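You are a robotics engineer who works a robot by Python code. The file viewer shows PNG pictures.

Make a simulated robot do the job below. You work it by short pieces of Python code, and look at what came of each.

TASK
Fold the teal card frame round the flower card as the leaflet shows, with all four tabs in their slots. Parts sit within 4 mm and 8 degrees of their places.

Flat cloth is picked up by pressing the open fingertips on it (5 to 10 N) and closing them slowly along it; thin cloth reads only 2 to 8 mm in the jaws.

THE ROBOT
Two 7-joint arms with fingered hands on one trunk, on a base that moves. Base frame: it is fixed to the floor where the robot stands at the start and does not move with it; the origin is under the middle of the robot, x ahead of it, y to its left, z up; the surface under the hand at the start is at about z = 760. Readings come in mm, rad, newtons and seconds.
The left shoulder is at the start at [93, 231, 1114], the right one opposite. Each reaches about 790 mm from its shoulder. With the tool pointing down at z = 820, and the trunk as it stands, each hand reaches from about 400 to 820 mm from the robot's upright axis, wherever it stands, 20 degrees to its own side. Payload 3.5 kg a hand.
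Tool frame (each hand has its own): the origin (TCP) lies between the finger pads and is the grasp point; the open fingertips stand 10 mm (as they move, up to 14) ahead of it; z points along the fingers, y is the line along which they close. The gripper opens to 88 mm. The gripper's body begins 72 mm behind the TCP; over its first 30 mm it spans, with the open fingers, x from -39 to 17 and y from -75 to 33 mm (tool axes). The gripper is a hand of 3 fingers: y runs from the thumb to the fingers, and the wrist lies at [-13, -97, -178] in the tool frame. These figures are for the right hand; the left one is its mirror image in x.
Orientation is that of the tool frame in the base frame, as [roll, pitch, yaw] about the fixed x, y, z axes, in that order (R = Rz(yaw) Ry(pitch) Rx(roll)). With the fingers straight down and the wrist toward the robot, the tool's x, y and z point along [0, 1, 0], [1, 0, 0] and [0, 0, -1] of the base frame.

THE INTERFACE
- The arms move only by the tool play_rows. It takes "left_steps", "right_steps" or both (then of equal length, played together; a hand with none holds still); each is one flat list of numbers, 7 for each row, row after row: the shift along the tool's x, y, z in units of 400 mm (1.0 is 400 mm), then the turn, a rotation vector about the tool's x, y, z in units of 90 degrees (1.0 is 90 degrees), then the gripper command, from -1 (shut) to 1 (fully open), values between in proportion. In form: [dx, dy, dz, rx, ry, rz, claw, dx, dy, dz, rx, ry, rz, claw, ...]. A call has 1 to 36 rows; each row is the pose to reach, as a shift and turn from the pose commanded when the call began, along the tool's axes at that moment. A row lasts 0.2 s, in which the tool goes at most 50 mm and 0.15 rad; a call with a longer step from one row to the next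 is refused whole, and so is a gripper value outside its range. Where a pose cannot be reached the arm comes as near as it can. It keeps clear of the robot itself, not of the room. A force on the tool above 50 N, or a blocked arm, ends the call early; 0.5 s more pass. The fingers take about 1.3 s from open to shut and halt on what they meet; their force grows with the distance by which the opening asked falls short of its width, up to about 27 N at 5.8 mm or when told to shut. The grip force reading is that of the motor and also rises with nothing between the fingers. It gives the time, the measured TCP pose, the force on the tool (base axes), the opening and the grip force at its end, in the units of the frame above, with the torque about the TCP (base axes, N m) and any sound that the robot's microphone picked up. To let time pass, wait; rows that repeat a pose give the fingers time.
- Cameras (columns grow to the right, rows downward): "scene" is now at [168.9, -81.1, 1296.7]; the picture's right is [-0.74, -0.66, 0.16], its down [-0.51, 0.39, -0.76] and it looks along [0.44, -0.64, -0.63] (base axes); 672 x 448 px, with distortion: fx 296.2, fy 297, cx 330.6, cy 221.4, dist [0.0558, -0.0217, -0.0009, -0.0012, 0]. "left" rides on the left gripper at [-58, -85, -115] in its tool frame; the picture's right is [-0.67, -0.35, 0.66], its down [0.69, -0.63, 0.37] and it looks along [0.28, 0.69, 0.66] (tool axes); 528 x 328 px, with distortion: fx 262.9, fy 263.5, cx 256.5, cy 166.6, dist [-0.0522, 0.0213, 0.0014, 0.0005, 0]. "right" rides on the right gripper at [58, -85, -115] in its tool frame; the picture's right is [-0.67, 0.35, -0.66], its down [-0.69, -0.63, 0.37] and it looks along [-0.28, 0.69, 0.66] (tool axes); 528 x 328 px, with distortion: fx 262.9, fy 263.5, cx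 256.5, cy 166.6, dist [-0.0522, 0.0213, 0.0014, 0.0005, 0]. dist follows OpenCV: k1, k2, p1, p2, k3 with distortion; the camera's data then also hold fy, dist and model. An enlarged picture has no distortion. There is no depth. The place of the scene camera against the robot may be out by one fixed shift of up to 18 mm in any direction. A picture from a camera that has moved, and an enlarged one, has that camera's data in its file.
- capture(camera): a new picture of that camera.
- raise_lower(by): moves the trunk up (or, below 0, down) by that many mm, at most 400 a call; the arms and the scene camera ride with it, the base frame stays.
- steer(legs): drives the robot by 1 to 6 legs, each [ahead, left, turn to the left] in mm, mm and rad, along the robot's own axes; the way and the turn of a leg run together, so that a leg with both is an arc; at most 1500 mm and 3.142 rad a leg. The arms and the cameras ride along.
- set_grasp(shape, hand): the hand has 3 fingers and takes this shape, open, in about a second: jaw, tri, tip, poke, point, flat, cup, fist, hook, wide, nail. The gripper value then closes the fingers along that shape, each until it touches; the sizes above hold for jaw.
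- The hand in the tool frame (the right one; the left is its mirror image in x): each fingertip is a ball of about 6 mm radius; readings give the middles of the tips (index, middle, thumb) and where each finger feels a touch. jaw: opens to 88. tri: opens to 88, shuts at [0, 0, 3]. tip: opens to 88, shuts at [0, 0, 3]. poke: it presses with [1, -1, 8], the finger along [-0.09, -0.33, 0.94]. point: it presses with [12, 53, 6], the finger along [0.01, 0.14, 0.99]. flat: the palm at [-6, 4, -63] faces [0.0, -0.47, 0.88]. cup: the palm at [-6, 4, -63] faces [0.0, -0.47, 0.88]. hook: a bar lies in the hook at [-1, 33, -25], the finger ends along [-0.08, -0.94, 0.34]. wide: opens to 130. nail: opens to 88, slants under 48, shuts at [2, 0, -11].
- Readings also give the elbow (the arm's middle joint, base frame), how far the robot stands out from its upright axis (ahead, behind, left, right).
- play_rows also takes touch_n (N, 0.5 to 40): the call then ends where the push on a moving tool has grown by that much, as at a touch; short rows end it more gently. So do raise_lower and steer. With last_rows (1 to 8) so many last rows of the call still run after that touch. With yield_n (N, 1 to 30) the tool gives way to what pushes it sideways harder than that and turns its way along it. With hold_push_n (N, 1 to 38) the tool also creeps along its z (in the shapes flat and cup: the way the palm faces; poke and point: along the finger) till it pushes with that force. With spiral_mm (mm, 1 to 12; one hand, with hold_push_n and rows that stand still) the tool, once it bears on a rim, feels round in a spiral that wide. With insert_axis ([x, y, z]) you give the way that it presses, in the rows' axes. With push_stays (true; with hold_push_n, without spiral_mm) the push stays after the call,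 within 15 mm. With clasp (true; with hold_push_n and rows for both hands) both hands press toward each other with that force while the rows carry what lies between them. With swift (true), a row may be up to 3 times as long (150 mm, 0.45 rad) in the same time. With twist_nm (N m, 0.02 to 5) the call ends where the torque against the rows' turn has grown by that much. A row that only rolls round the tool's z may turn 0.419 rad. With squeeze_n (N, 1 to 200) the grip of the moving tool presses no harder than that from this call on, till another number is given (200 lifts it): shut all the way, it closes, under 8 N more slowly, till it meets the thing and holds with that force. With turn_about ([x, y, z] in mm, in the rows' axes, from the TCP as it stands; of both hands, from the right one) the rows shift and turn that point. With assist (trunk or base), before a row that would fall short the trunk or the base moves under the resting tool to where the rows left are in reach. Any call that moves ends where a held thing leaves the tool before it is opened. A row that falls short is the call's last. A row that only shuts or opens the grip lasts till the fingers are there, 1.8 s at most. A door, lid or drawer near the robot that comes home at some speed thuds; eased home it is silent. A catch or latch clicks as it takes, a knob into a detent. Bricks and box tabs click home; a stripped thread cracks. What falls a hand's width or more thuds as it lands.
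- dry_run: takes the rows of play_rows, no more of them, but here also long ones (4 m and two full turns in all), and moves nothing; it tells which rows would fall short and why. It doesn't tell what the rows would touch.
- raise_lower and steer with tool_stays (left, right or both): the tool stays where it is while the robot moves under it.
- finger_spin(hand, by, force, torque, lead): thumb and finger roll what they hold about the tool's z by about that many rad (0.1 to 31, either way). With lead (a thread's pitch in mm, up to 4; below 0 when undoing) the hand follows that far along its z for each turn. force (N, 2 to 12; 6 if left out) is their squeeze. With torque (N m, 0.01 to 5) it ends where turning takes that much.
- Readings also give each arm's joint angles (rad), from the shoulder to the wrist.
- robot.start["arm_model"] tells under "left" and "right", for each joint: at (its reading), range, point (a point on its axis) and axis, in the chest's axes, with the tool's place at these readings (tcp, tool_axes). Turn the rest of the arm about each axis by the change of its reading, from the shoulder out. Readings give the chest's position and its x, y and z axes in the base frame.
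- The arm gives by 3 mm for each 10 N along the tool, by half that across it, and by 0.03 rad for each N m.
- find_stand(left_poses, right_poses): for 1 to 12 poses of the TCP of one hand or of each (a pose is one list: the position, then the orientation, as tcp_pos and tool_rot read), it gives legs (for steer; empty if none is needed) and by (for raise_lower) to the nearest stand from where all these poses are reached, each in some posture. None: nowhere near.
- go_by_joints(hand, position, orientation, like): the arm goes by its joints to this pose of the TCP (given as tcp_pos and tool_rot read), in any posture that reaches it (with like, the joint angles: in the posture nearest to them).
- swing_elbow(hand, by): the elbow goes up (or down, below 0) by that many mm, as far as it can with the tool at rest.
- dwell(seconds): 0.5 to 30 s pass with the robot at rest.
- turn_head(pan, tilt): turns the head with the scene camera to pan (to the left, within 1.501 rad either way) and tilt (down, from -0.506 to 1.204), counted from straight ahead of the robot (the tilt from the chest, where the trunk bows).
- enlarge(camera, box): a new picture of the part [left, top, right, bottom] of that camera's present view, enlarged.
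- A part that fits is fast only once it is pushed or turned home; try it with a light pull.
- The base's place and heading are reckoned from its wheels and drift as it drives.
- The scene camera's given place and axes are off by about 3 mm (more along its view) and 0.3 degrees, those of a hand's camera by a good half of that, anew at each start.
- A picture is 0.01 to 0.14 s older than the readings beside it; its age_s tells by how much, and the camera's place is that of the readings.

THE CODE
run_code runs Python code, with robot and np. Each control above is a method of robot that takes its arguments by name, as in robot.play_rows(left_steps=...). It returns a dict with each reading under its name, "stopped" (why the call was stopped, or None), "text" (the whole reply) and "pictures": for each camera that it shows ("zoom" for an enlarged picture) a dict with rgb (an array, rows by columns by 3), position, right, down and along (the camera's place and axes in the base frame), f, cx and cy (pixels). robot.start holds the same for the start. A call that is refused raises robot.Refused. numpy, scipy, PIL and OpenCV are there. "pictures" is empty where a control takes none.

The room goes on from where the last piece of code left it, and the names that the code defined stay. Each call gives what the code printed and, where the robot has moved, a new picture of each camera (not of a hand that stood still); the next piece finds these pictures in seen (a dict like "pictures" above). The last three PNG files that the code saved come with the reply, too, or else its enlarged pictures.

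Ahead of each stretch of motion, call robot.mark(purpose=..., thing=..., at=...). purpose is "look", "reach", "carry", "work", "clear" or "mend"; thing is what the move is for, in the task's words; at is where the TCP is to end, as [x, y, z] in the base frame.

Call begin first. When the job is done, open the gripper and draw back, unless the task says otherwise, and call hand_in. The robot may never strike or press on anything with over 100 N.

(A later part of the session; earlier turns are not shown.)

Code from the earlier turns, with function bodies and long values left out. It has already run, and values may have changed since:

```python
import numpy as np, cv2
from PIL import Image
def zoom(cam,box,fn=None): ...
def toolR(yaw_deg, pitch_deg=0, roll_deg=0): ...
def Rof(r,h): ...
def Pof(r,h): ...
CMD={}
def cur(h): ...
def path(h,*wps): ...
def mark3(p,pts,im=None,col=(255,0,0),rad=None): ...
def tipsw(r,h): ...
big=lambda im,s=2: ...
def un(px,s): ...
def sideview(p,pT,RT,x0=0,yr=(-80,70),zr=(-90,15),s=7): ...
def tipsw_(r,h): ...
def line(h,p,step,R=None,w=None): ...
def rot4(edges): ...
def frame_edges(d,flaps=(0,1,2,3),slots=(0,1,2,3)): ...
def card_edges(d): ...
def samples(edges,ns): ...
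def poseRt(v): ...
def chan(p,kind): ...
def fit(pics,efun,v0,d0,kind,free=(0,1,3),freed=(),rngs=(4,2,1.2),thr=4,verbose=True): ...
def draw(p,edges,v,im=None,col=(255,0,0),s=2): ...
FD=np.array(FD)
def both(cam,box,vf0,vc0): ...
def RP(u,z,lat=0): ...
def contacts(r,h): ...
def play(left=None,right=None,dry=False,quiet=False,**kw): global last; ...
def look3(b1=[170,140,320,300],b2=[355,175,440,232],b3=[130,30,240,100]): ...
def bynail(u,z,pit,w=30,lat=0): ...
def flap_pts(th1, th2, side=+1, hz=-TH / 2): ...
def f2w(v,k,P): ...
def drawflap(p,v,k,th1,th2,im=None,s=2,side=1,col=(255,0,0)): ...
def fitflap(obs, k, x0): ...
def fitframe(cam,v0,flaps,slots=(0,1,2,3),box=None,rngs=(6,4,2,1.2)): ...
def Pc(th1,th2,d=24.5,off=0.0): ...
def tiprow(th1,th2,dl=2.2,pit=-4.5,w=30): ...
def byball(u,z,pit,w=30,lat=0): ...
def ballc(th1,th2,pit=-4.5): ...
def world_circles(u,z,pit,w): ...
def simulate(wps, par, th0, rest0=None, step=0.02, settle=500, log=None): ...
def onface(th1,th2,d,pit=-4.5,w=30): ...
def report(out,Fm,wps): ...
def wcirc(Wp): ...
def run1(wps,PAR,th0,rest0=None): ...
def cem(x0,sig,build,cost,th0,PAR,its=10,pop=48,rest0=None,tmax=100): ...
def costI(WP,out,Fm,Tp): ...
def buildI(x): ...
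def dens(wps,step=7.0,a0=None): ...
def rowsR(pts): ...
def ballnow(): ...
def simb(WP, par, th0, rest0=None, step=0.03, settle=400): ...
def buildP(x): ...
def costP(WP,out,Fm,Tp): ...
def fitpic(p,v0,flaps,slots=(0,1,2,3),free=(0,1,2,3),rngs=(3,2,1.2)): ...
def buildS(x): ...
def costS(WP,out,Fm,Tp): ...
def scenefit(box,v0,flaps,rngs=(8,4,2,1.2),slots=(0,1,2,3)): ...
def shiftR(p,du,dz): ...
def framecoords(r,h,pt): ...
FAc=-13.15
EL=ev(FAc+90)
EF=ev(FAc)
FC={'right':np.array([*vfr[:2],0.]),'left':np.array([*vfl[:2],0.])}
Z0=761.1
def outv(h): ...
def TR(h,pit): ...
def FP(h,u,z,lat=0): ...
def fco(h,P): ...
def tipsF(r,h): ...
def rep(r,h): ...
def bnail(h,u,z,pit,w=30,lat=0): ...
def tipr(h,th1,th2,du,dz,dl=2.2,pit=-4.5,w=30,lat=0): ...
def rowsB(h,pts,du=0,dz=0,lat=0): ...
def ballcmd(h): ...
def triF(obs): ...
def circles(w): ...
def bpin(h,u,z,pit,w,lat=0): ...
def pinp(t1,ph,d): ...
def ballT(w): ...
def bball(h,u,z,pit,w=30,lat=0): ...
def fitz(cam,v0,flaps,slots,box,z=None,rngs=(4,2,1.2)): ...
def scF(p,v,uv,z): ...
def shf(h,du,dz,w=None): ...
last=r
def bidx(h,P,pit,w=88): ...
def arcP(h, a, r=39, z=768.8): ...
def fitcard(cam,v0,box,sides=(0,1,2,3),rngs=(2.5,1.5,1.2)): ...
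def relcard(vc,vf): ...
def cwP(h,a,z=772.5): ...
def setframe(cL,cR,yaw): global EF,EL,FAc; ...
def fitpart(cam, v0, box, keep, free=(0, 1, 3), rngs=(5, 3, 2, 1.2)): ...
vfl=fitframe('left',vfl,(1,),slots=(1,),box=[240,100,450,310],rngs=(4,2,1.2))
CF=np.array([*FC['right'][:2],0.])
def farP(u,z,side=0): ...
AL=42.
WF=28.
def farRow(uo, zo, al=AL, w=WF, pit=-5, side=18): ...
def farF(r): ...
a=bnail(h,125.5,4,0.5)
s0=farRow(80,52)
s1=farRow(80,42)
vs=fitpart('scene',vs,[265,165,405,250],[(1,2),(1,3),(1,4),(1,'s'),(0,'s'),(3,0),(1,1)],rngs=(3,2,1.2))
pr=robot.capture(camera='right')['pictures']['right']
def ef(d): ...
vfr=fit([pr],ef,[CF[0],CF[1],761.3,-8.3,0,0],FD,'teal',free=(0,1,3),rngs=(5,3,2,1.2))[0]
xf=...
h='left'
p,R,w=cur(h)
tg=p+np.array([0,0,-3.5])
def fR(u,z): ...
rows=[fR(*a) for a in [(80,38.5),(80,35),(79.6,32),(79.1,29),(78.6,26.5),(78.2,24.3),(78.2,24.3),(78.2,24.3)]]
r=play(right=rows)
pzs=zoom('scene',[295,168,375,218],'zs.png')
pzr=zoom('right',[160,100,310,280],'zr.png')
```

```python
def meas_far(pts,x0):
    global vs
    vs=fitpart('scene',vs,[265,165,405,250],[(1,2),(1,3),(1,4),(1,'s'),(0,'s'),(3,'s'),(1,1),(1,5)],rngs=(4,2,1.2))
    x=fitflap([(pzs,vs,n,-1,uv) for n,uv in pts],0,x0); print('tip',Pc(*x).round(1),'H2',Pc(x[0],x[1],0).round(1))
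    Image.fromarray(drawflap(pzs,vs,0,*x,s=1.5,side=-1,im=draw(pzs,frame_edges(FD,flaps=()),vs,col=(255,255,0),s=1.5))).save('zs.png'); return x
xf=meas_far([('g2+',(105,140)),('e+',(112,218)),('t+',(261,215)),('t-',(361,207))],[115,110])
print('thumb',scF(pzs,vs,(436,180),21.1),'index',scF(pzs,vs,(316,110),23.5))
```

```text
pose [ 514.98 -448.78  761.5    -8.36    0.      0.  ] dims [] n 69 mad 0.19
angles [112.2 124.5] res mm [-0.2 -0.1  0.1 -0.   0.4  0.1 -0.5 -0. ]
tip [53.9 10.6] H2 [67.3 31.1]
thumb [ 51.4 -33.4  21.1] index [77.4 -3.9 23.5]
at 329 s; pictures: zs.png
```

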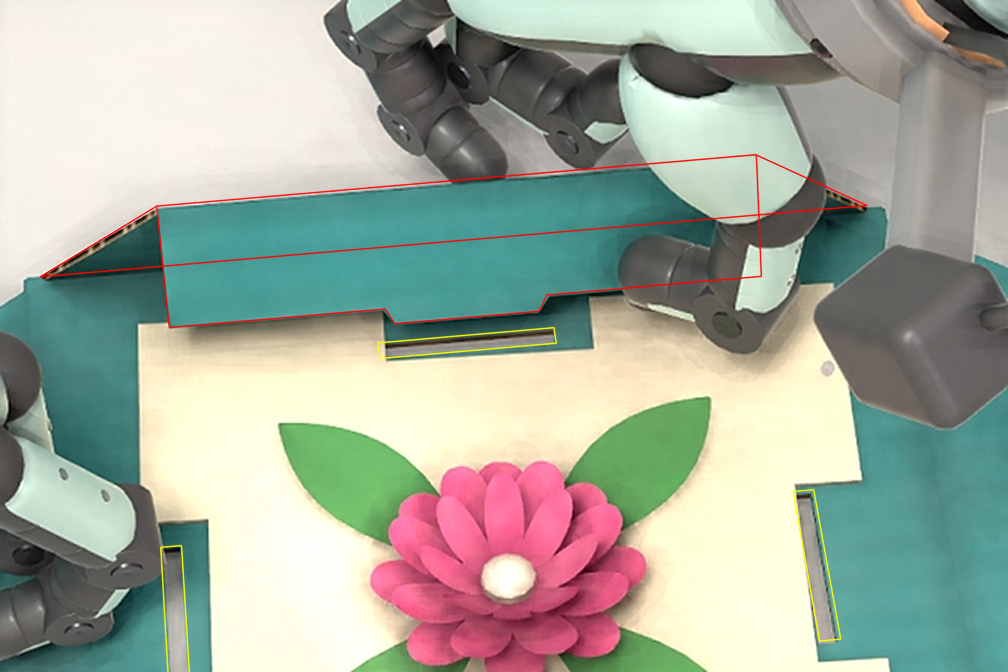

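```python
def sfar(du,dz):
    p,R,w=cur('right'); return (p+du*EF+np.array([0,0,dz]),R,w)
rows=[sfar(-0.6*k/4,-5.3*k/4) for k in range(1,5)]; rows+=[rows[-1]]*2
r=play(right=rows); farF(r); rep(r,'left')
pzs=zoom('scene',[295,168,375,218],'zs.png'); pzr=zoom('right',[180,140,270,250],'zr.png')
```

```text
t 330.8 stopped: None chest [8.8, -324.3, 1114.2]
right [579.8, -469.1, 767.7] yaw 39.9 pitch -5.0 roll -0.4 F [0.5, -0.3, 0.9] w 27.9 g 0.2 tips [[0.3, 20.1, -10.6], [-6.7, -3.5, -39.8], [1.5, -20.0, -12.6]] q [1.73, 0.25, -2.08, 0.88, -0.47, 0.33, 2.24] clear leaf 57
  > left_mean force: [-1.38, 2.11, 10.68]
  > left_still pressing with: 10
  > left_touch: [[-3.9, 19.2, -4.2], -, -]
  > right_mean force: [0.05, 0.22, 0.59]
  > right_touch: [[3.9, 16.7, -5.7], -, [-1.7, -14.7, -5.1]]
  > right joints allow a turn about the tool's z of: [0.349, -0.349]
  > stops so far: 2
{'index': [77.7, 18.9, 4.1], 'middle': [65.4, 46.0, 28.1], 'thumb': [50.1, 17.4, 33.2]} Fu 0.0 Fz 0.6 w 27.9 [[3.9, 16.7, -5.7], None, [-1.7, -14.7, -5.1]]
left tcp [107.   -3.3  -1. ] nail [124.4   1.   -1. ] {'index': [85.8, 7.1, -1.9], 'middle': [109.8, 36.0, 7.1], 'thumb': [129.4, 8.4, -2.0]} Fu 1.9 Fz 10.7 touch [[-3.9, 19.2, -4.2], None, None]
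at 331 s; pictures: scene, right, zs.png, zr.png
```

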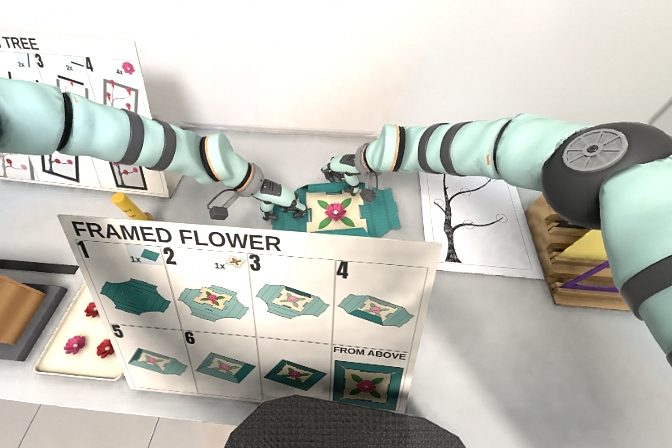

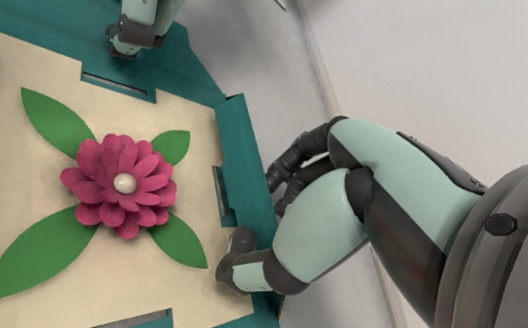

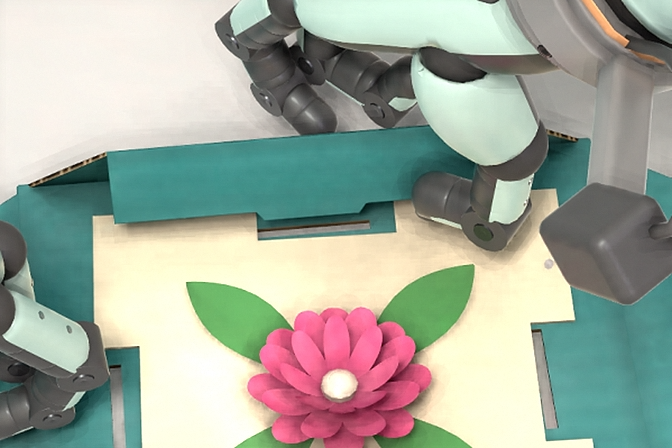

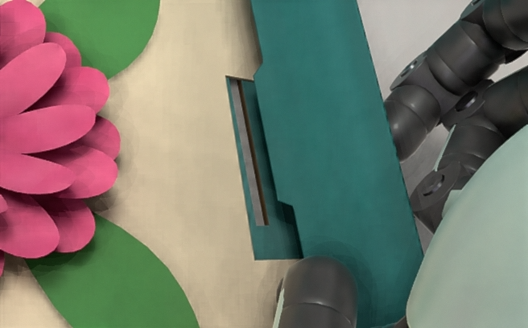

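```python
xf=meas_far([('g2+',(107,152)),('e+',(114,223)),('t+',(264,220)),('t-',(362,212))],[120,130])
print('thumb',scF(pzs,vs,(435,194),16.4),'index',scF(pzs,vs,(316,120),18.3))
```

```text
pose [ 515.04 -448.86  761.5    -8.38    0.      0.  ] dims [] n 71 mad 0.21
angles [117.8 130.2] res mm [-0.3 -0.1  0.   0.1 -0.1  0.  -0.7 -0. ]
tip [55.2  7. ] H2 [64.4 29.7]
thumb [ 50.5 -32.9  16.4] index [78.4 -3.7 18.3]
at 331 s; pictures: zs.png
```

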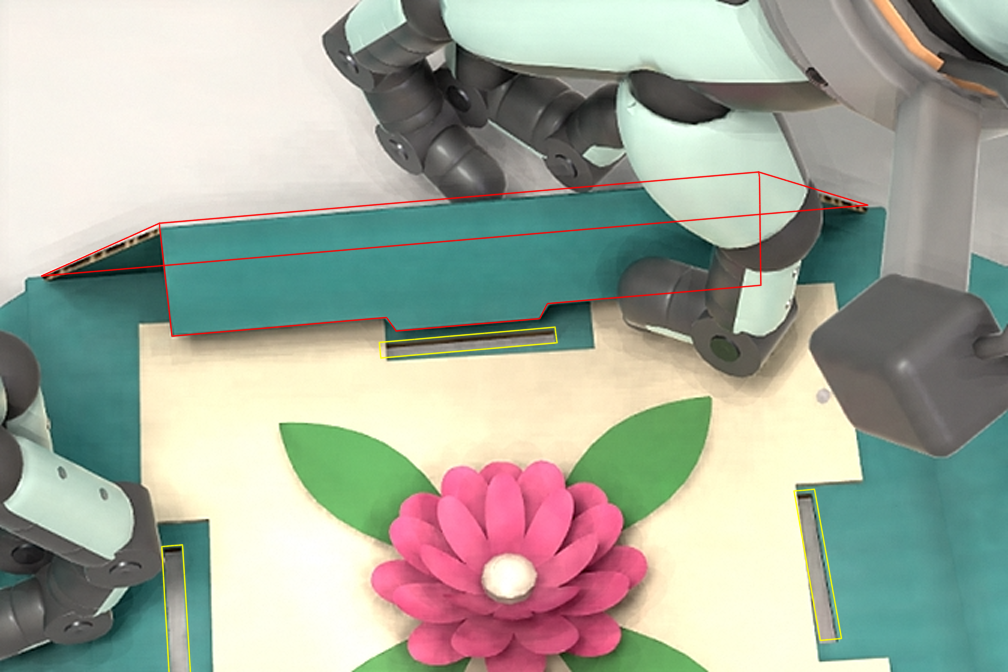

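```python
rows=[sfar(-0.8*k/3,-3.0*k/3) for k in range(1,4)]; rows+=[rows[-1]]*2
r=play(right=rows); farF(r); rep(r,'left')
pzs=zoom('scene',[305,175,365,215],'zs.png'); pzr=zoom('right',[180,140,270,250],'zr.png')
```

```text
t 332.3 stopped: None chest [9.0, -324.4, 1114.2]
right [578.4, -468.8, 765.8] yaw 39.9 pitch -5.0 roll -0.4 F [1.2, -0.3, 0.8] w 27.2 g 0.0 tips [[0.9, 20.2, -9.3], [-6.7, -3.5, -39.8], [1.1, -19.7, -11.2]] q [1.73, 0.25, -2.08, 0.89, -0.47, 0.32, 2.24] clear leaf 58
  > left_mean force: [-1.68, 1.03, 9.02]
  > left_still pressing with: 10
  > left_touch: [[-3.4, 18.6, -4.2], -, -]
  > right_mean force: [0.66, 0.38, 1.32]
  > right_touch: [[4.3, 17.2, -3.3], -, [-2.7, -16.2, -4.7]]
  > right joints allow a turn about the tool's z of: [0.349, -0.349]
  > stops so far: 2
{'index': [76.0, 15.7, 3.5], 'middle': [64.0, 44.1, 28.0], 'thumb': [49.2, 14.1, 33.1]} Fu 0.6 Fz 1.3 w 27.2 [[4.3, 17.2, -3.3], None, [-2.7, -16.2, -4.7]]
left tcp [107.2  -3.7  -0.9] nail [125.1   0.6  -0.8] {'index': [84.9, 7.0, -1.5], 'middle': [110.0, 35.6, 7.3], 'thumb': [129.6, 8.0, -1.8]} Fu 0.8 Fz 9.0 touch [[-3.4, 18.6, -4.2], None, None]
at 332 s; pictures: scene, zs.png, zr.png
```

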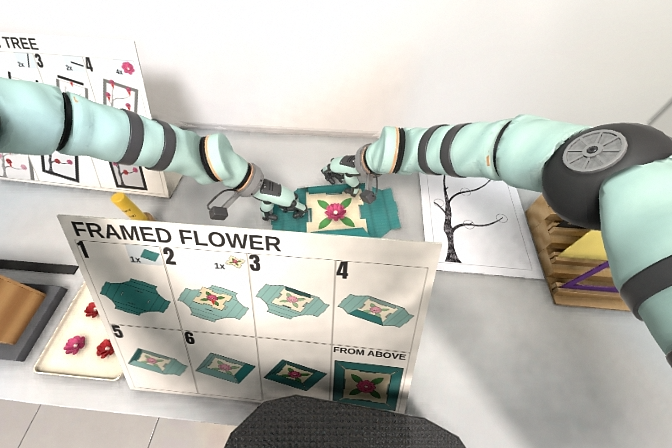

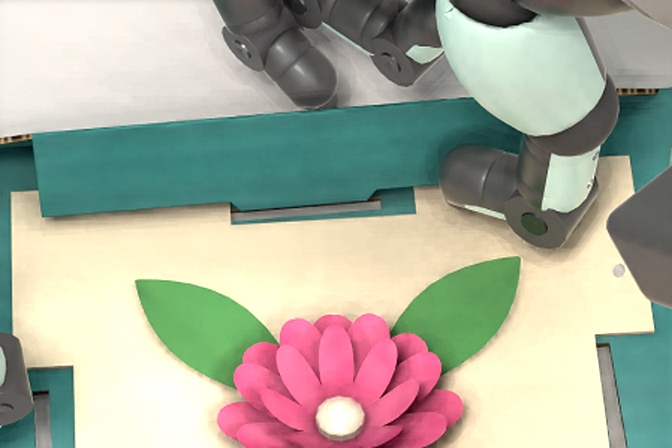

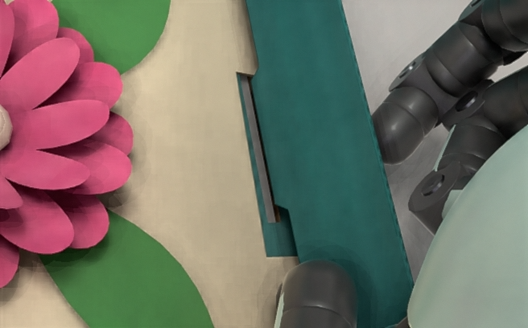

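```python
xf=meas_far([('g2+',(33,134)),('e+',(42,217)),('t+',(239,211)),('t-',(369,201))],[126,130])
```

```text
pose [ 514.19 -448.72  761.5    -8.31    0.      0.  ] dims [] n 67 mad 0.21
angles [125.8 133.3] res mm [-0.5  0.  -0.2  0.1  0.1  0.1 -0.5 -0.1]
tip [55.7  3.2] H2 [60.4 27.2]
at 332 s; pictures: zs.png
```

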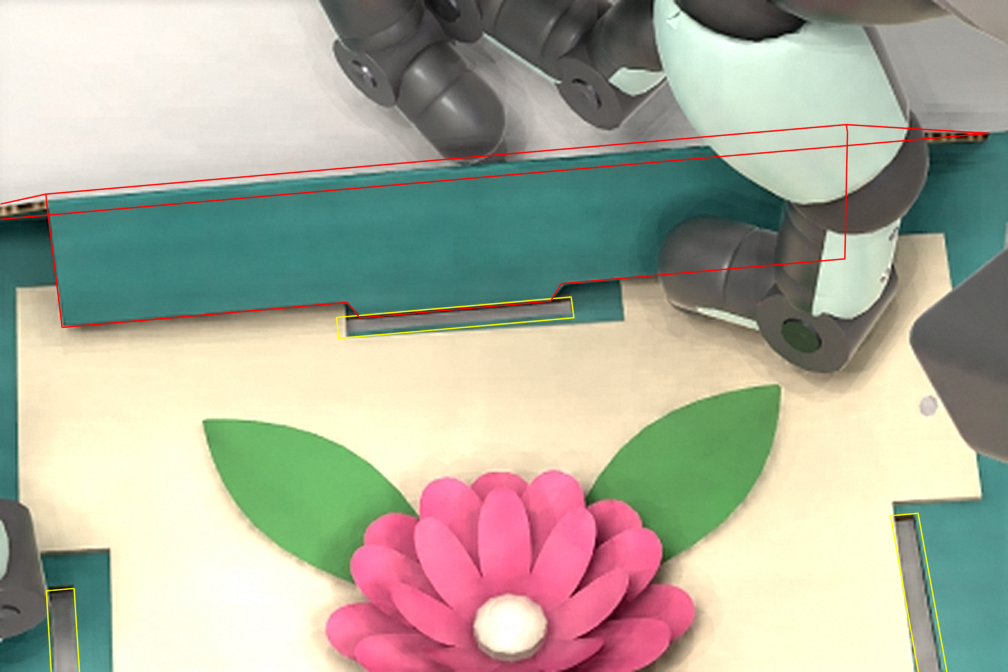

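```python
rows=[sfar(-1.0*k/4,-3.3*k/4) for k in range(1,5)]; rows+=[rows[-1]]*2
robot.mark(purpose='mend',thing='far wall of the teal card frame (tab into its slot)',at=[float(x) for x in rows[-1][0]])
r=play(right=rows); farF(r); rep(r,'left')
pzs=zoom('scene',[305,175,365,215],'zs.png'); pzr=zoom('right',[180,140,270,250],'zr.png')
```

```text
t 333.7 stopped: None chest [8.0, -325.4, 1114.4]
right [579.0, -469.3, 763.4] yaw 39.8 pitch -5.1 roll -0.3 F [0.8, 0.0, 6.3] w 27.1 g 0.1 tips [[1.2, 19.1, -10.5], [-6.7, -3.5, -39.8], [0.4, -20.3, -12.1]] q [1.72, 0.24, -2.08, 0.88, -0.47, 0.32, 2.24] clear leaf 57
  > left_mean force: [-0.5, 0.49, 9.98]
  > left_still pressing with: 10
  > left_touch: [[-4.2, 19.0, -4.5], -, -]
  > right_mean force: [1.02, -0.25, 5.26]
  > right_touch: [[3.5, 16.5, -4.8], -, [-1.9, -16.1, -8.6]]
  > right joints allow a turn about the tool's z of: [0.349, -0.349]
  > heard: click
  > stops so far: 2
{'index': [75.7, 14.5, 4.6], 'middle': [64.6, 41.7, 28.5], 'thumb': [49.9, 12.5, 34.4]} Fu 1.0 Fz 5.3 w 27.1 [[3.5, 16.5, -4.8], None, [-1.9, -16.1, -8.6]]
left tcp [106.8  -3.6  -0.9] nail [124.4   0.7  -0.9] {'index': [85.8, 6.4, -1.5], 'middle': [109.6, 35.7, 7.3], 'thumb': [129.2, 8.1, -1.9]} Fu 0.4 Fz 10.0 touch [[-4.2, 19.0, -4.5], None, None]
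at 334 s; pictures: scene, zs.png, zr.png
```

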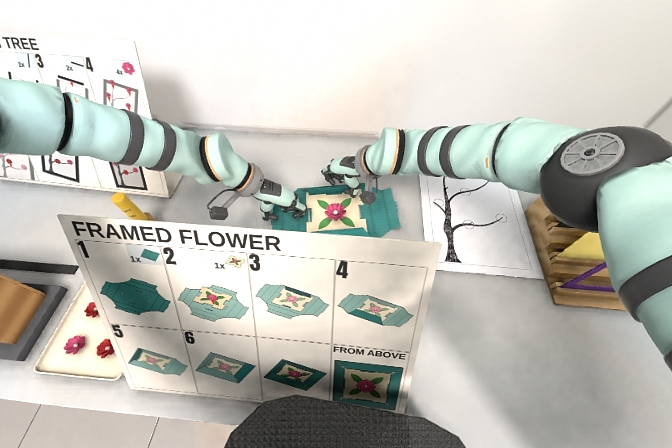

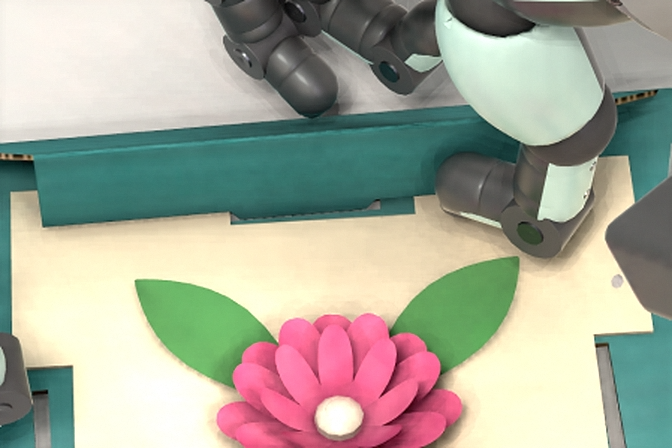

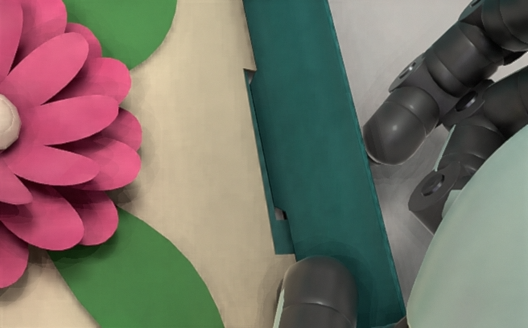

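```python
rows={}
h='right'; p,R,w=cur(h); a=bball(h,151,11,-4.5,30)
rows[h]=path(h,(p+np.array([0,0,12]),R,w,2),(p+np.array([0,0,29])-8*EL,R,w,2),(a[0]+np.array([0,0,18]),a[1],30,7),(a[0],a[1],30,3))
rows[h]=[(a_,b_,26.8 if i<6 else 30) for i,(a_,b_,c_) in enumerate(rows[h])]
h='left'; p,R,w=cur(h); P=Pof(last,h); Rl=TR(h,0.3); t0=FP(h,81.5,0,0.5)
rows[h]=[cur(h)]*4+path(h,(P+np.array([0,0,4.5]),Rl,30,2),(t0+np.array([0,0,1]),Rl,30,5),(t0+np.array([0,0,-0.5]),Rl,30,3))
robot.mark(purpose='reach',thing='third flap of the teal card frame (its raised edge; the other hand to hold the base)',at=[float(x) for x in a[0]])
r=play(left=rows['left'],right=rows['right'])
rep(r,'left'); rep(r,'right')
pzs=zoom('scene',[345,180,425,235],'zs.png'); pzr=zoom('right',[140,120,290,290],'zr.png'); pzl=zoom('left',[180,100,320,230],'zl.png')
```

```text
t 337.4 stopped: None chest [10.9, -326.0, 1115.4]
left [530.0, -361.7, 761.0] yaw -98.4 pitch 0.5 roll -0.1 F [0.4, 0.3, -0.1] w 30.7 g 0.0 tips [[-0.6, 21.0, -10.0], [8.1, -2.8, -39.3], [-1.0, -22.4, -11.7]] q [1.71, 0.94, -2.14, 1.53, -0.39, 0.42, 1.57] clear leaf 51
right [499.3, -571.9, 762.5] yaw 81.8 pitch -4.6 roll -0.2 F [0.9, 0.5, -0.1] w 30.5 g 0.1 tips [[0.4, 21.0, -10.5], [-6.7, -3.5, -39.8], [0.9, -22.5, -11.7]] q [1.56, 0.5, -1.83, 0.83, -0.7, 1.12, 1.14] clear leaf 127
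  > left joints allow a turn about the tool's z of: [4.887, -2.793]
  > right joints allow a turn about the tool's z of: [3.491, -0.175]
  > stops so far: 2
left tcp [81.  -0.1  0.2] nail [98.8  4.4  0.3] {'index': [59.9, 9.7, -0.4], 'middle': [83.4, 39.2, 8.4], 'thumb': [103.3, 11.8, -0.7]} Fu 0.4 Fz -0.1 touch None
right tcp [131.9   1.4   0.5] nail [150.    4.3   0.5] {'index': [111.8, 13.6, -0.0], 'middle': [138.6, 40.8, 7.0], 'thumb': [155.3, 11.2, -0.5]} Fu -0.6 Fz -0.1 touch None
at 337 s; pictures: scene, right, left, zs.png, zr.png, zl.png
```

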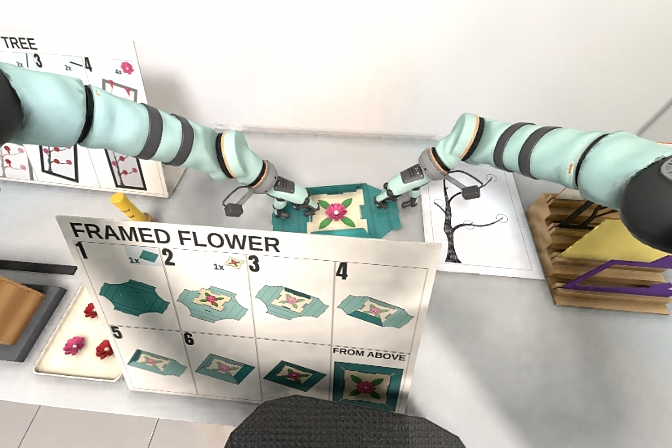

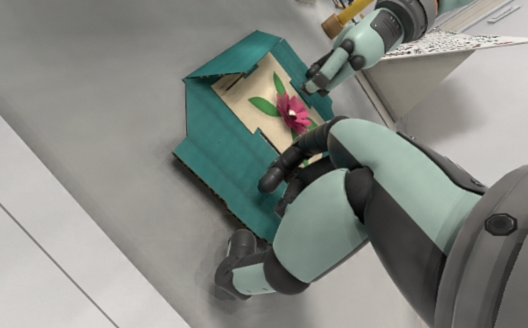

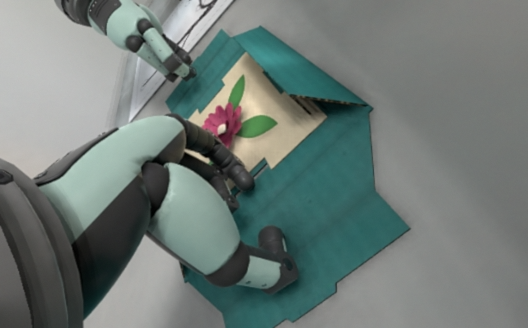

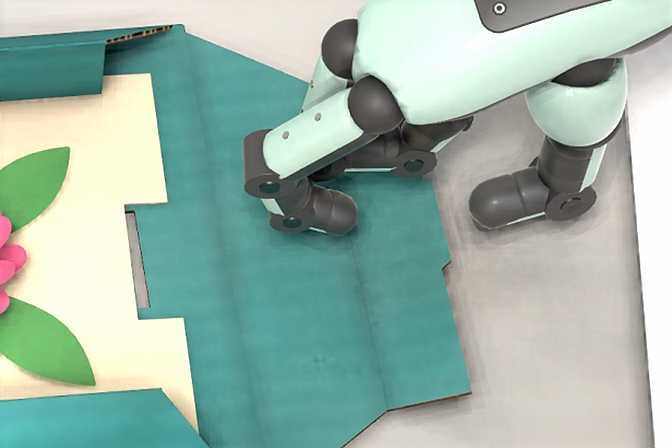

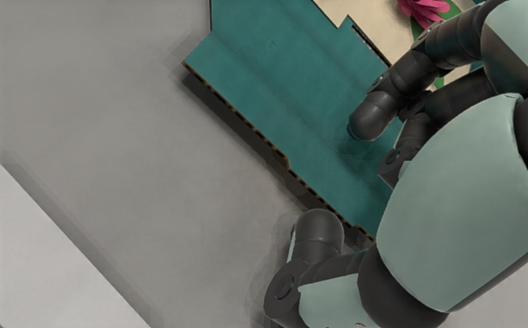

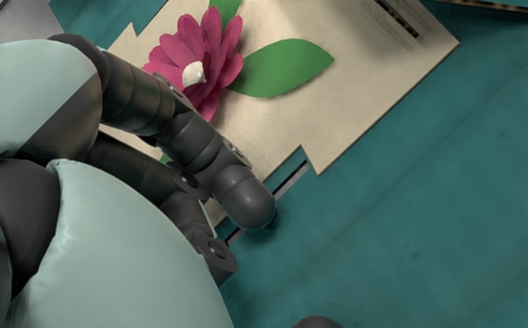

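```python
vs=fitpart('scene',vs,[262,165,405,250],[(1,2),(1,3),(1,4),(3,'s'),(3,0),(3,6),(1,1),(1,5)],rngs=(4,2,1.2))
vfl=fitframe('left',vfl,(1,),slots=(),box=[280,90,450,320],rngs=(4,2,1.2))
vfr=fitpart('right',[517.5,-441.5,761.2,-8.3,0,0],[160,60,310,200],[(3,0),(3,6),(3,'s')],rngs=(3,2,1.2))
pl=robot.capture(camera='left')['pictures']['left']
x=fitflap([(pl,vfl,'e-',1,(222,29)),(pl,vfl,'e+',1,(166,103)),(pzr,vfr,'e-',1,(183,64)),(pzr,vfr,'g2-',1,(210,30)),(pzr,vfr,'t-',1,(288,171)),(pzs,vs,'e-',1,(470,393)),(pzs,vs,'g2-',1,(388,409))],3,[0,12]); print(Pc(*x).round(1))
print('right thumb',scF(pzs,vs,(492,205),10.6),triF([(pzs,vs,(492,205)),(pzr,vfr,(320,232))]),'right index',scF(pzs,vs,(335,214),13))
pzs2=zoom('scene',[275,190,335,230],'zs.png')
print(fco('right',vfr[:3]).round(1),fco('left',vfl[:3]).round(1))
```

```text
pose [ 514.36 -450.65  761.5    -8.68    0.      0.  ] dims [] n 72 mad 0.08
pose [ 516.94 -446.63  762.02   -8.86    0.      0.  ] dims [] n 131 mad 0.05
pose [ 517.71 -444.12  761.2    -8.14    0.      0.  ] dims [] n 26 mad 0.02
angles [-1.3 16.4] res mm [ 0.1 -0.4 -0.3 -1.1 -0.1  1.   0.6  2.2  0.6  0.5  0.9 -1.1  0.3 -0.4]
[137.2   5.6]
right thumb [  -0.6 -149.6   10.6] (array([  -0.3, -149.5,   11.1]), [0.5, 0.5]) right index [  -0.9 -107.4   13. ]
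[2.8 0.1 0.2] [-5.   0.9 -0.4]
at 337 s; pictures: zs.png
```

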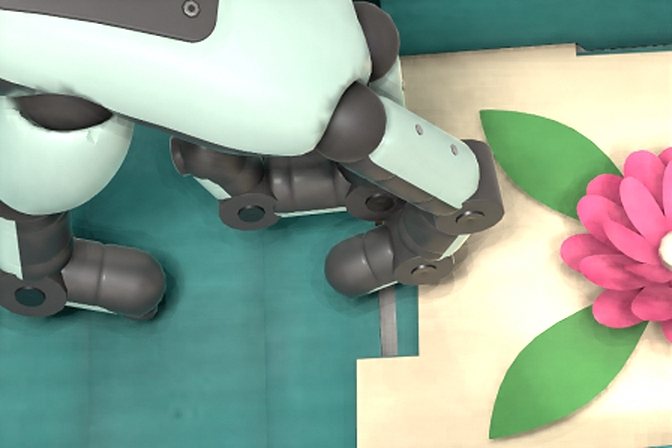

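```python
h='left'; CMD[h]=(Pof(last,h),Rof(last,h)); p,R,w=cur(h); tg=p-2.0*outv(h)+np.array([0,0,-4.0])
robot.mark(purpose='reach',thing='teal card frame (hold its base down in the notch)',at=[float(x) for x in tg])
r=play(left=path(h,(tg,R,30,2),(tg,R,30,4)),hold_push_n=12,push_stays=True); rep(r,'left')
h='right'; FC[h]=FC[h]+4.0*outv(h); CMD[h]=(Pof(last,h),Rof(last,h)); print(ballcmd(h))
pts=[(146.5,6.5,-4.5,30),(144.5,5.3,-4.5,30),(142.8,5.3,-4.5,30),(141.6,5.8,-4.5,30),(140.9,7.3,-4.5,30),(140.2,9,-4.5,30),(139,10.8,-4.5,30),(137.3,12.5,-4.5,30),(135,14,-4.5,30),(132,16,-4.5,30),(128.5,19,-4.5,30),(124,23.5,-4.5,30)]
rows=rowsB(h,pts)
robot.mark(purpose='work',thing='third flap of the teal card frame (lift it by its edge)',at=[float(x) for x in rows[-1][0]])
r=play(right=rows); rep(r,'right'); rep(r,'left')
pzs=zoom('scene',[345,180,425,235],'zs.png'); pzl=zoom('left',[160,10,290,130],'zl.png')
```

```text
t 339.1 stopped: None chest [8.2, -325.5, 1113.8]
left [530.9, -365.1, 755.8] yaw -98.3 pitch 0.1 roll 0.0 F [-0.9, 1.6, 11.1] w 28.9 g 0.1 tips [[-1.1, 19.3, -11.2], [8.1, -2.8, -39.3], [-1.4, -20.9, -11.4]] q [1.69, 0.93, -2.12, 1.51, -0.39, 0.42, 1.56] clear leaf 46
  > left_mean force: [-0.3, 1.43, 13.72]
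  > left_still pressing with: 12
  > left_touch: [[-4.4, 16.4, -4.4], -, [0.7, -17.9, -4.9]]
  > right_mean force: [-0.1, -0.2, 0.04]
  > left joints allow a turn about the tool's z of: [4.887, -2.793]
  > stops so far: 2
left tcp [77.7 -5.3  1.6] nail [94.7 -1.   1.6] {'index': [58.4, 5.8, 0.5], 'middle': [80.4, 34.0, 9.7], 'thumb': [98.6, 6.2, 0.2]} Fu 1.4 Fz 13.7 touch [[-4.4, 16.4, -4.4], None, [0.7, -17.9, -4.9]]
[148.11531875  12.23052029  -4.61753561  30.        ]
t 342.0 stopped: None chest [7.9, -325.0, 1113.8]
right [502.5, -546.9, 776.2] yaw 81.8 pitch -4.4 roll 0.2 F [-1.5, -2.6, 1.4] w 31.0 g 0.0 tips [[0.4, 21.0, -10.5], [-6.7, -3.5, -39.8], [0.9, -22.5, -11.7]] q [1.6, 0.48, -1.83, 0.86, -0.7, 1.1, 1.21] clear leaf 121
  > left_still pressing with: 12
  > left_touch: [[-4.2, 17.8, -5.1], -, -]
  > right_touch: [-, -, [0.4, -16.8, -10.4]]
  > right joints allow a turn about the tool's z of: [2.269, -0.349]
  > stops so far: 2
right tcp [102.7  15.1   0. ] nail [121.   18.    0.1] {'index': [82.6, 27.2, -0.4], 'middle': [109.2, 54.5, 6.9], 'thumb': [126.1, 25.0, -0.8]} Fu 2.8 Fz 1.4 touch [None, None, [0.4, -16.8, -10.4]]
left tcp [78.3 -4.8  1.8] nail [95.7 -0.5  1.9] {'index': [56.9, 7.2, 0.3], 'middle': [81.1, 34.5, 10.0], 'thumb': [100.1, 6.6, 0.4]} Fu 4.5 Fz 13.7 touch [[-4.2, 17.8, -5.1], None, None]
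at 342 s; pictures: scene, right, left, zs.png, zl.png
```

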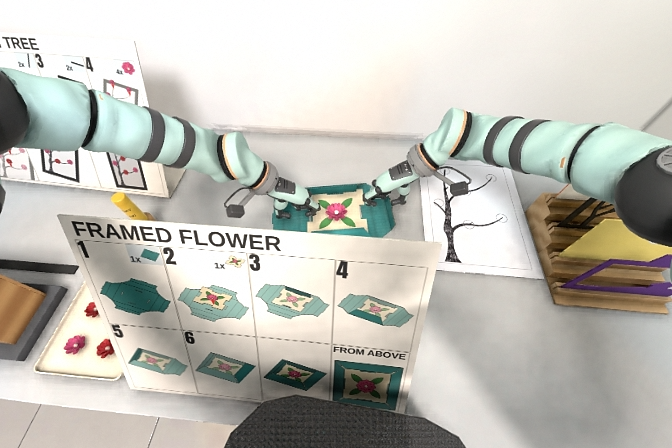

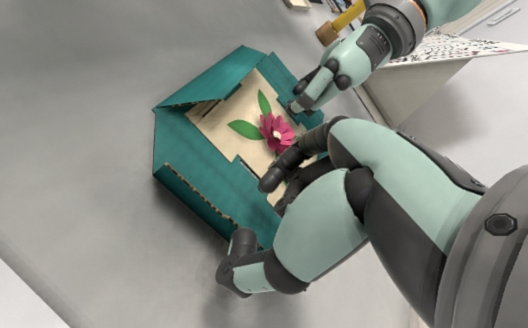

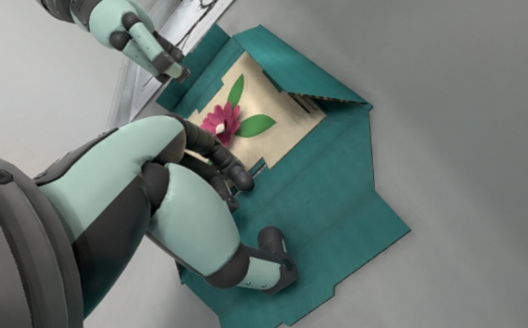

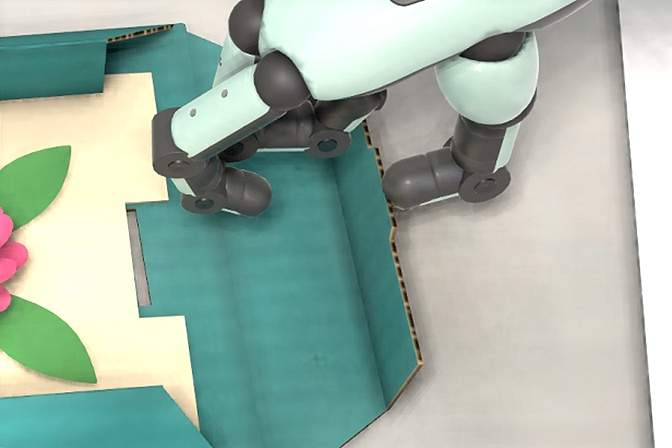

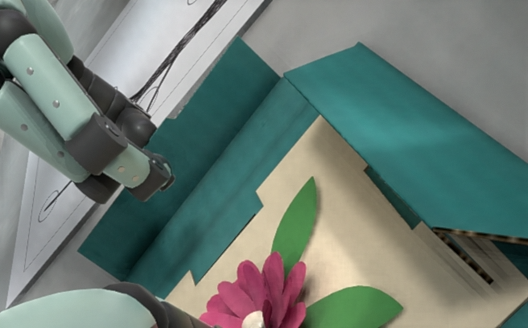

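```python
h='right'
pts=dens([(126,20,-4.5,30),(125,14,-4.5,30),(120,21,-4.5,30),(113,29.5,-3,30),(103,37,-1,30),(90,42.5,0,30),(76,45,1,30)],6.5,a0=ballcmd(h)); pts+=[pts[-1]]*3
rows=rowsB(h,pts); print(len(rows))
robot.mark(purpose='work',thing='third flap of the teal card frame (swing it upright)',at=[float(x) for x in rows[-1][0]])
r=play(right=rows); rep(r,'right'); rep(r,'left')
pzs=zoom('scene',[330,180,410,235],'zs.png'); pzl=zoom('left',[150,0,290,130],'zl.png'); pzr=zoom('right',[90,120,300,290],'zr.png')
```

```text
17
t 346.2 stopped: None chest [7.7, -324.6, 1114.0]
right [508.7, -500.3, 795.5] yaw 81.7 pitch 1.2 roll 0.3 F [0.9, -1.0, 1.7] w 29.7 g 0.0 tips [[0.4, 21.0, -10.5], [-6.7, -3.5, -39.8], [1.7, -22.0, -11.1]] q [1.71, 0.4, -1.89, 0.93, -0.73, 1.0, 1.43] clear leaf 95
  > left_mean force: [-0.09, 5.11, 12.9]
  > left_still pressing with: 12
  > left_touch: [[-4.0, 19.1, -4.2], -, -]
  > right_mean force: [-0.07, -1.29, 0.8]
  > right_touch: [-, -, [-1.1, -16.8, -4.4]]
  > right joints allow a turn about the tool's z of: [1.047, -0.349]
  > stops so far: 2
right tcp [55.7 34.4 -0.6] nail [73.  39.1 -0.6] {'index': [34.5, 44.4, -0.9], 'middle': [58.4, 74.2, 6.3], 'thumb': [77.5, 46.0, -2.2]} Fu 1.3 Fz 0.8 touch [None, None, [-1.1, -16.8, -4.4]]
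left tcp [78.7 -4.6  1.8] nail [96.4 -0.4  1.8] {'index': [56.0, 6.8, 0.7], 'middle': [81.6, 34.7, 9.9], 'thumb': [100.5, 6.7, 0.3]} Fu 5.0 Fz 12.9 touch [[-4.0, 19.1, -4.2], None, None]
at 346 s; pictures: scene, right, zs.png, zl.png, zr.png
```

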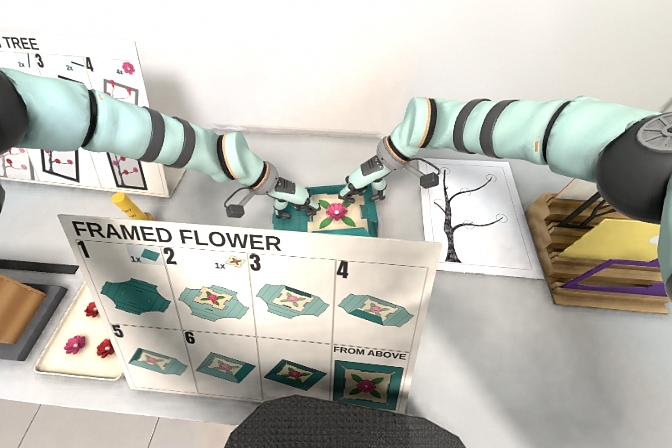

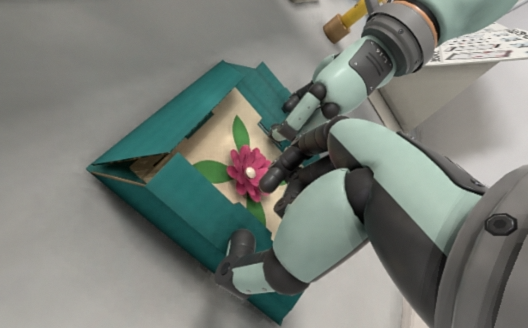

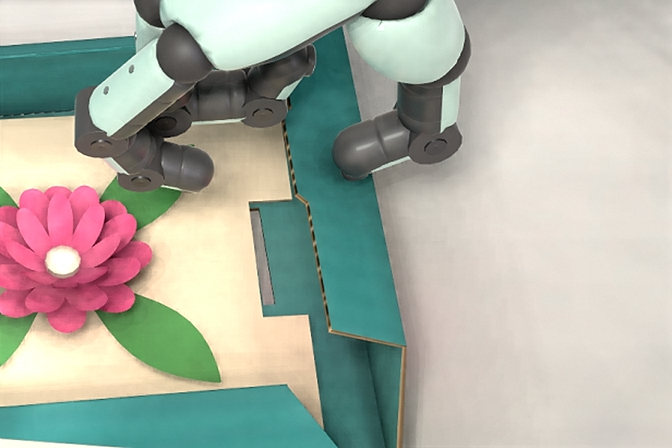

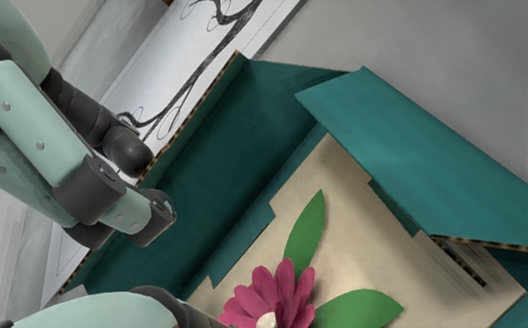

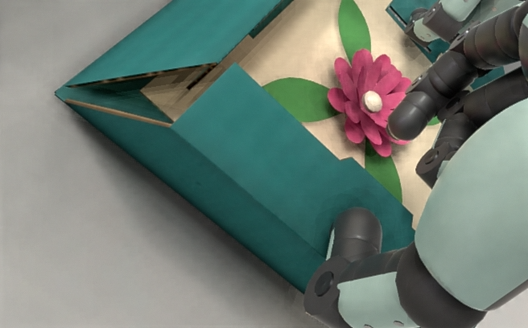

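```python
h='right'
x=fitflap([(pzs,vs,'e-',-1,(331,329)),(pzs,vs,'g2-',-1,(405,346)),(pzl,vfl,'e-',-1,(235,51))],3,[86,66])
if 78<x[0]<95 and 55<x[1]<80:
    pts=dens([(73.5,45.5,3,30),(73.5,40.5,6,30),(78.5,34,9,30),(85,27,12,30)],4.5,a0=ballcmd(h)); pts+=[pts[-1]]*3
    rows=rowsB(h,pts); print(len(rows))
    robot.mark(purpose='work',thing='third flap of the teal card frame (crease the strip)',at=[float(a) for a in rows[-1][0]])
    r=play(right=rows); rep(r,'right'); rep(r,'left')
    pzs=zoom('scene',[330,180,410,235],'zs.png'); pzl=zoom('left',[170,10,300,140],'zl.png')
```

```text
angles [87.2 65.8] res mm [-0.1 -0.7  0.1 -1.1  0.6 -0.1]
11
t 348.5 stopped: None chest [7.8, -324.7, 1114.0]
right [507.2, -511.5, 773.7] yaw 81.5 pitch 12.4 roll -0.1 F [0.0, 0.2, 1.3] w 30.2 g 0.0 tips [[0.4, 21.0, -10.5], [-6.7, -3.5, -39.8], [1.7, -22.0, -11.1]] q [1.76, 0.31, -2.02, 0.89, -0.81, 0.99, 1.55] clear leaf 78
  > left_mean force: [-0.35, 4.0, 10.88]
  > left_still pressing with: 12
  > left_touch: [[-4.0, 19.5, -4.9], -, -]
  > right_mean force: [0.19, 0.12, 1.61]
  > right_touch: [-, -, [0.6, -20.7, -4.3]]
  > right joints allow a turn about the tool's z of: [0.698, -0.349]
  > stops so far: 2
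right tcp [67.  12.6 -0.4] nail [83.3 20.6 -0.5] {'index': [44.3, 18.4, -0.8], 'middle': [61.9, 52.2, 6.2], 'thumb': [86.1, 28.1, -2.2]} Fu -0.1 Fz 1.6 touch [None, None, [0.6, -20.7, -4.3]]
left tcp [78.7 -4.6  1.8] nail [96.9 -0.3  1.8] {'index': [56.0, 6.7, 0.7], 'middle': [81.5, 34.7, 9.9], 'thumb': [100.5, 6.8, 0.3]} Fu 3.9 Fz 10.9 touch [[-4.0, 19.5, -4.9], None, None]
at 349 s; pictures: scene, right, zs.png, zl.png
```

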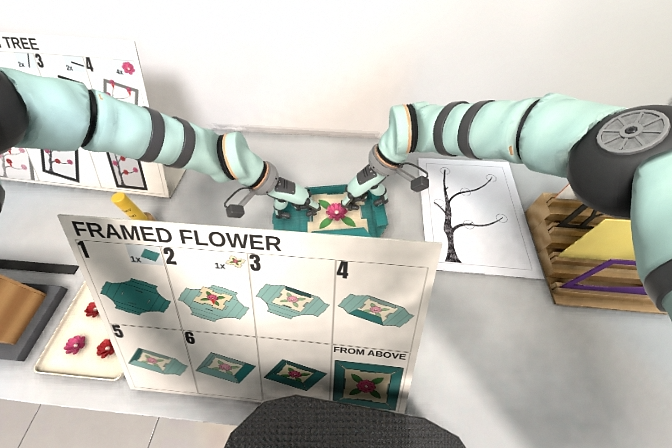

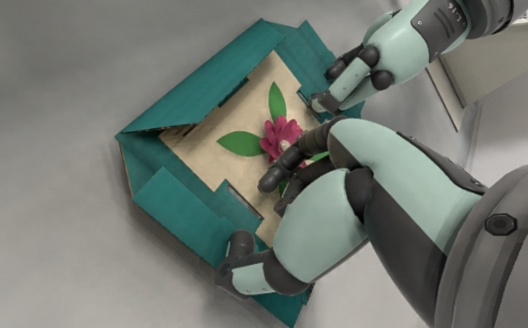

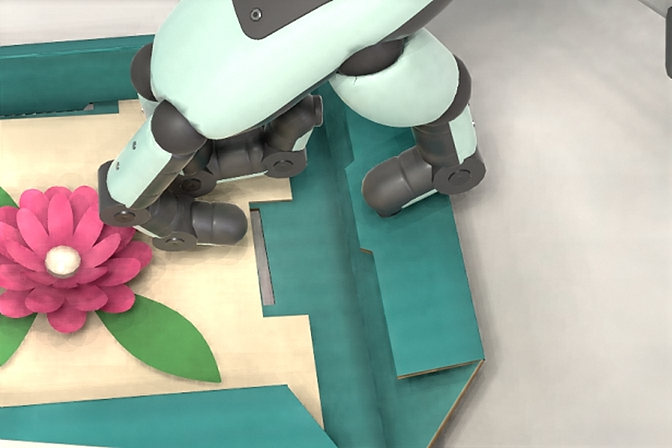

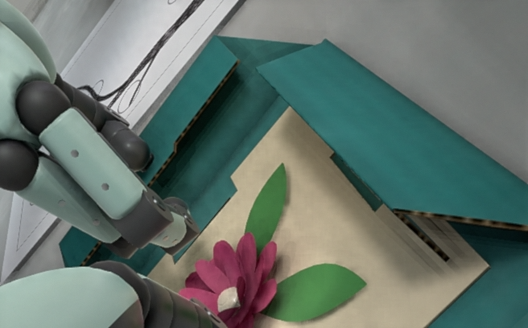

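```python
h='right'
x=fitflap([(pzs,vs,'e-',-1,(398,377)),(pzs,vs,'g2-',-1,(484,359)),(pzl,vfl,'e-',-1,(238,59)),(pzl,vfl,'g2-',-1,(217,36))],3,[50,146])
pts=dens([(89,30,11,30),(94,35,8,34),(102,39.5,4,40),(110,39.5,0,44)],6,a0=ballcmd(h))
pts+=[(116,34,0,64),(117,29,0,64),(117,25,0,64),(117,25,0,64)]
rows=rowsB(h,pts); print(len(rows))
robot.mark(purpose='reach',thing='third flap of the teal card frame (behind its wall)',at=[float(a) for a in rows[-1][0]])
r=play(right=rows); rep(r,'right'); rep(r,'left')
pzs=zoom('scene',[330,180,410,235],'zs.png'); pzl=zoom('left',[160,0,300,140],'zl.png')
```

```text
angles [ 46. 148.] res mm [ 0.5 -0.7  0.5 -0.9  0.2  0.5 -0.9 -0.1]
11
t 351.0 stopped: None chest [8.7, -326.5, 1114.0]
right [504.7, -527.5, 781.7] yaw 81.7 pitch -0.0 roll 0.1 F [0.1, 0.2, -0.1] w 63.6 g 0.1 tips [[0.3, 38.2, -0.7], [-6.7, -3.5, -39.8], [0.3, -39.1, -1.1]] q [1.66, 0.44, -1.87, 0.92, -0.73, 1.03, 1.35] clear leaf 110
  > left_still pressing with: 12
  > left_touch: [[-3.2, 19.1, -4.7], -, [0.2, -18.7, -5.4]]
  > right joints allow a turn about the tool's z of: [1.047, -0.349]
  > stops so far: 2
right tcp [83.2 20.6 -0.6] nail [117.5  24.9  -0.6] {'index': [45.0, 21.3, -0.9], 'middle': [86.7, 60.4, 6.2], 'thumb': [122.3, 21.7, -0.9]} Fu -0.2 Fz -0.1 touch None
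left tcp [78.  -4.8  1.9] nail [95.9 -0.5  1.9] {'index': [56.9, 6.0, 0.8], 'middle': [80.8, 34.5, 10.0], 'thumb': [99.8, 6.6, 0.4]} Fu 1.7 Fz 11.3 touch [[-3.2, 19.1, -4.7], None, [0.2, -18.7, -5.4]]
at 351 s; pictures: scene, right, zs.png, zl.png
```

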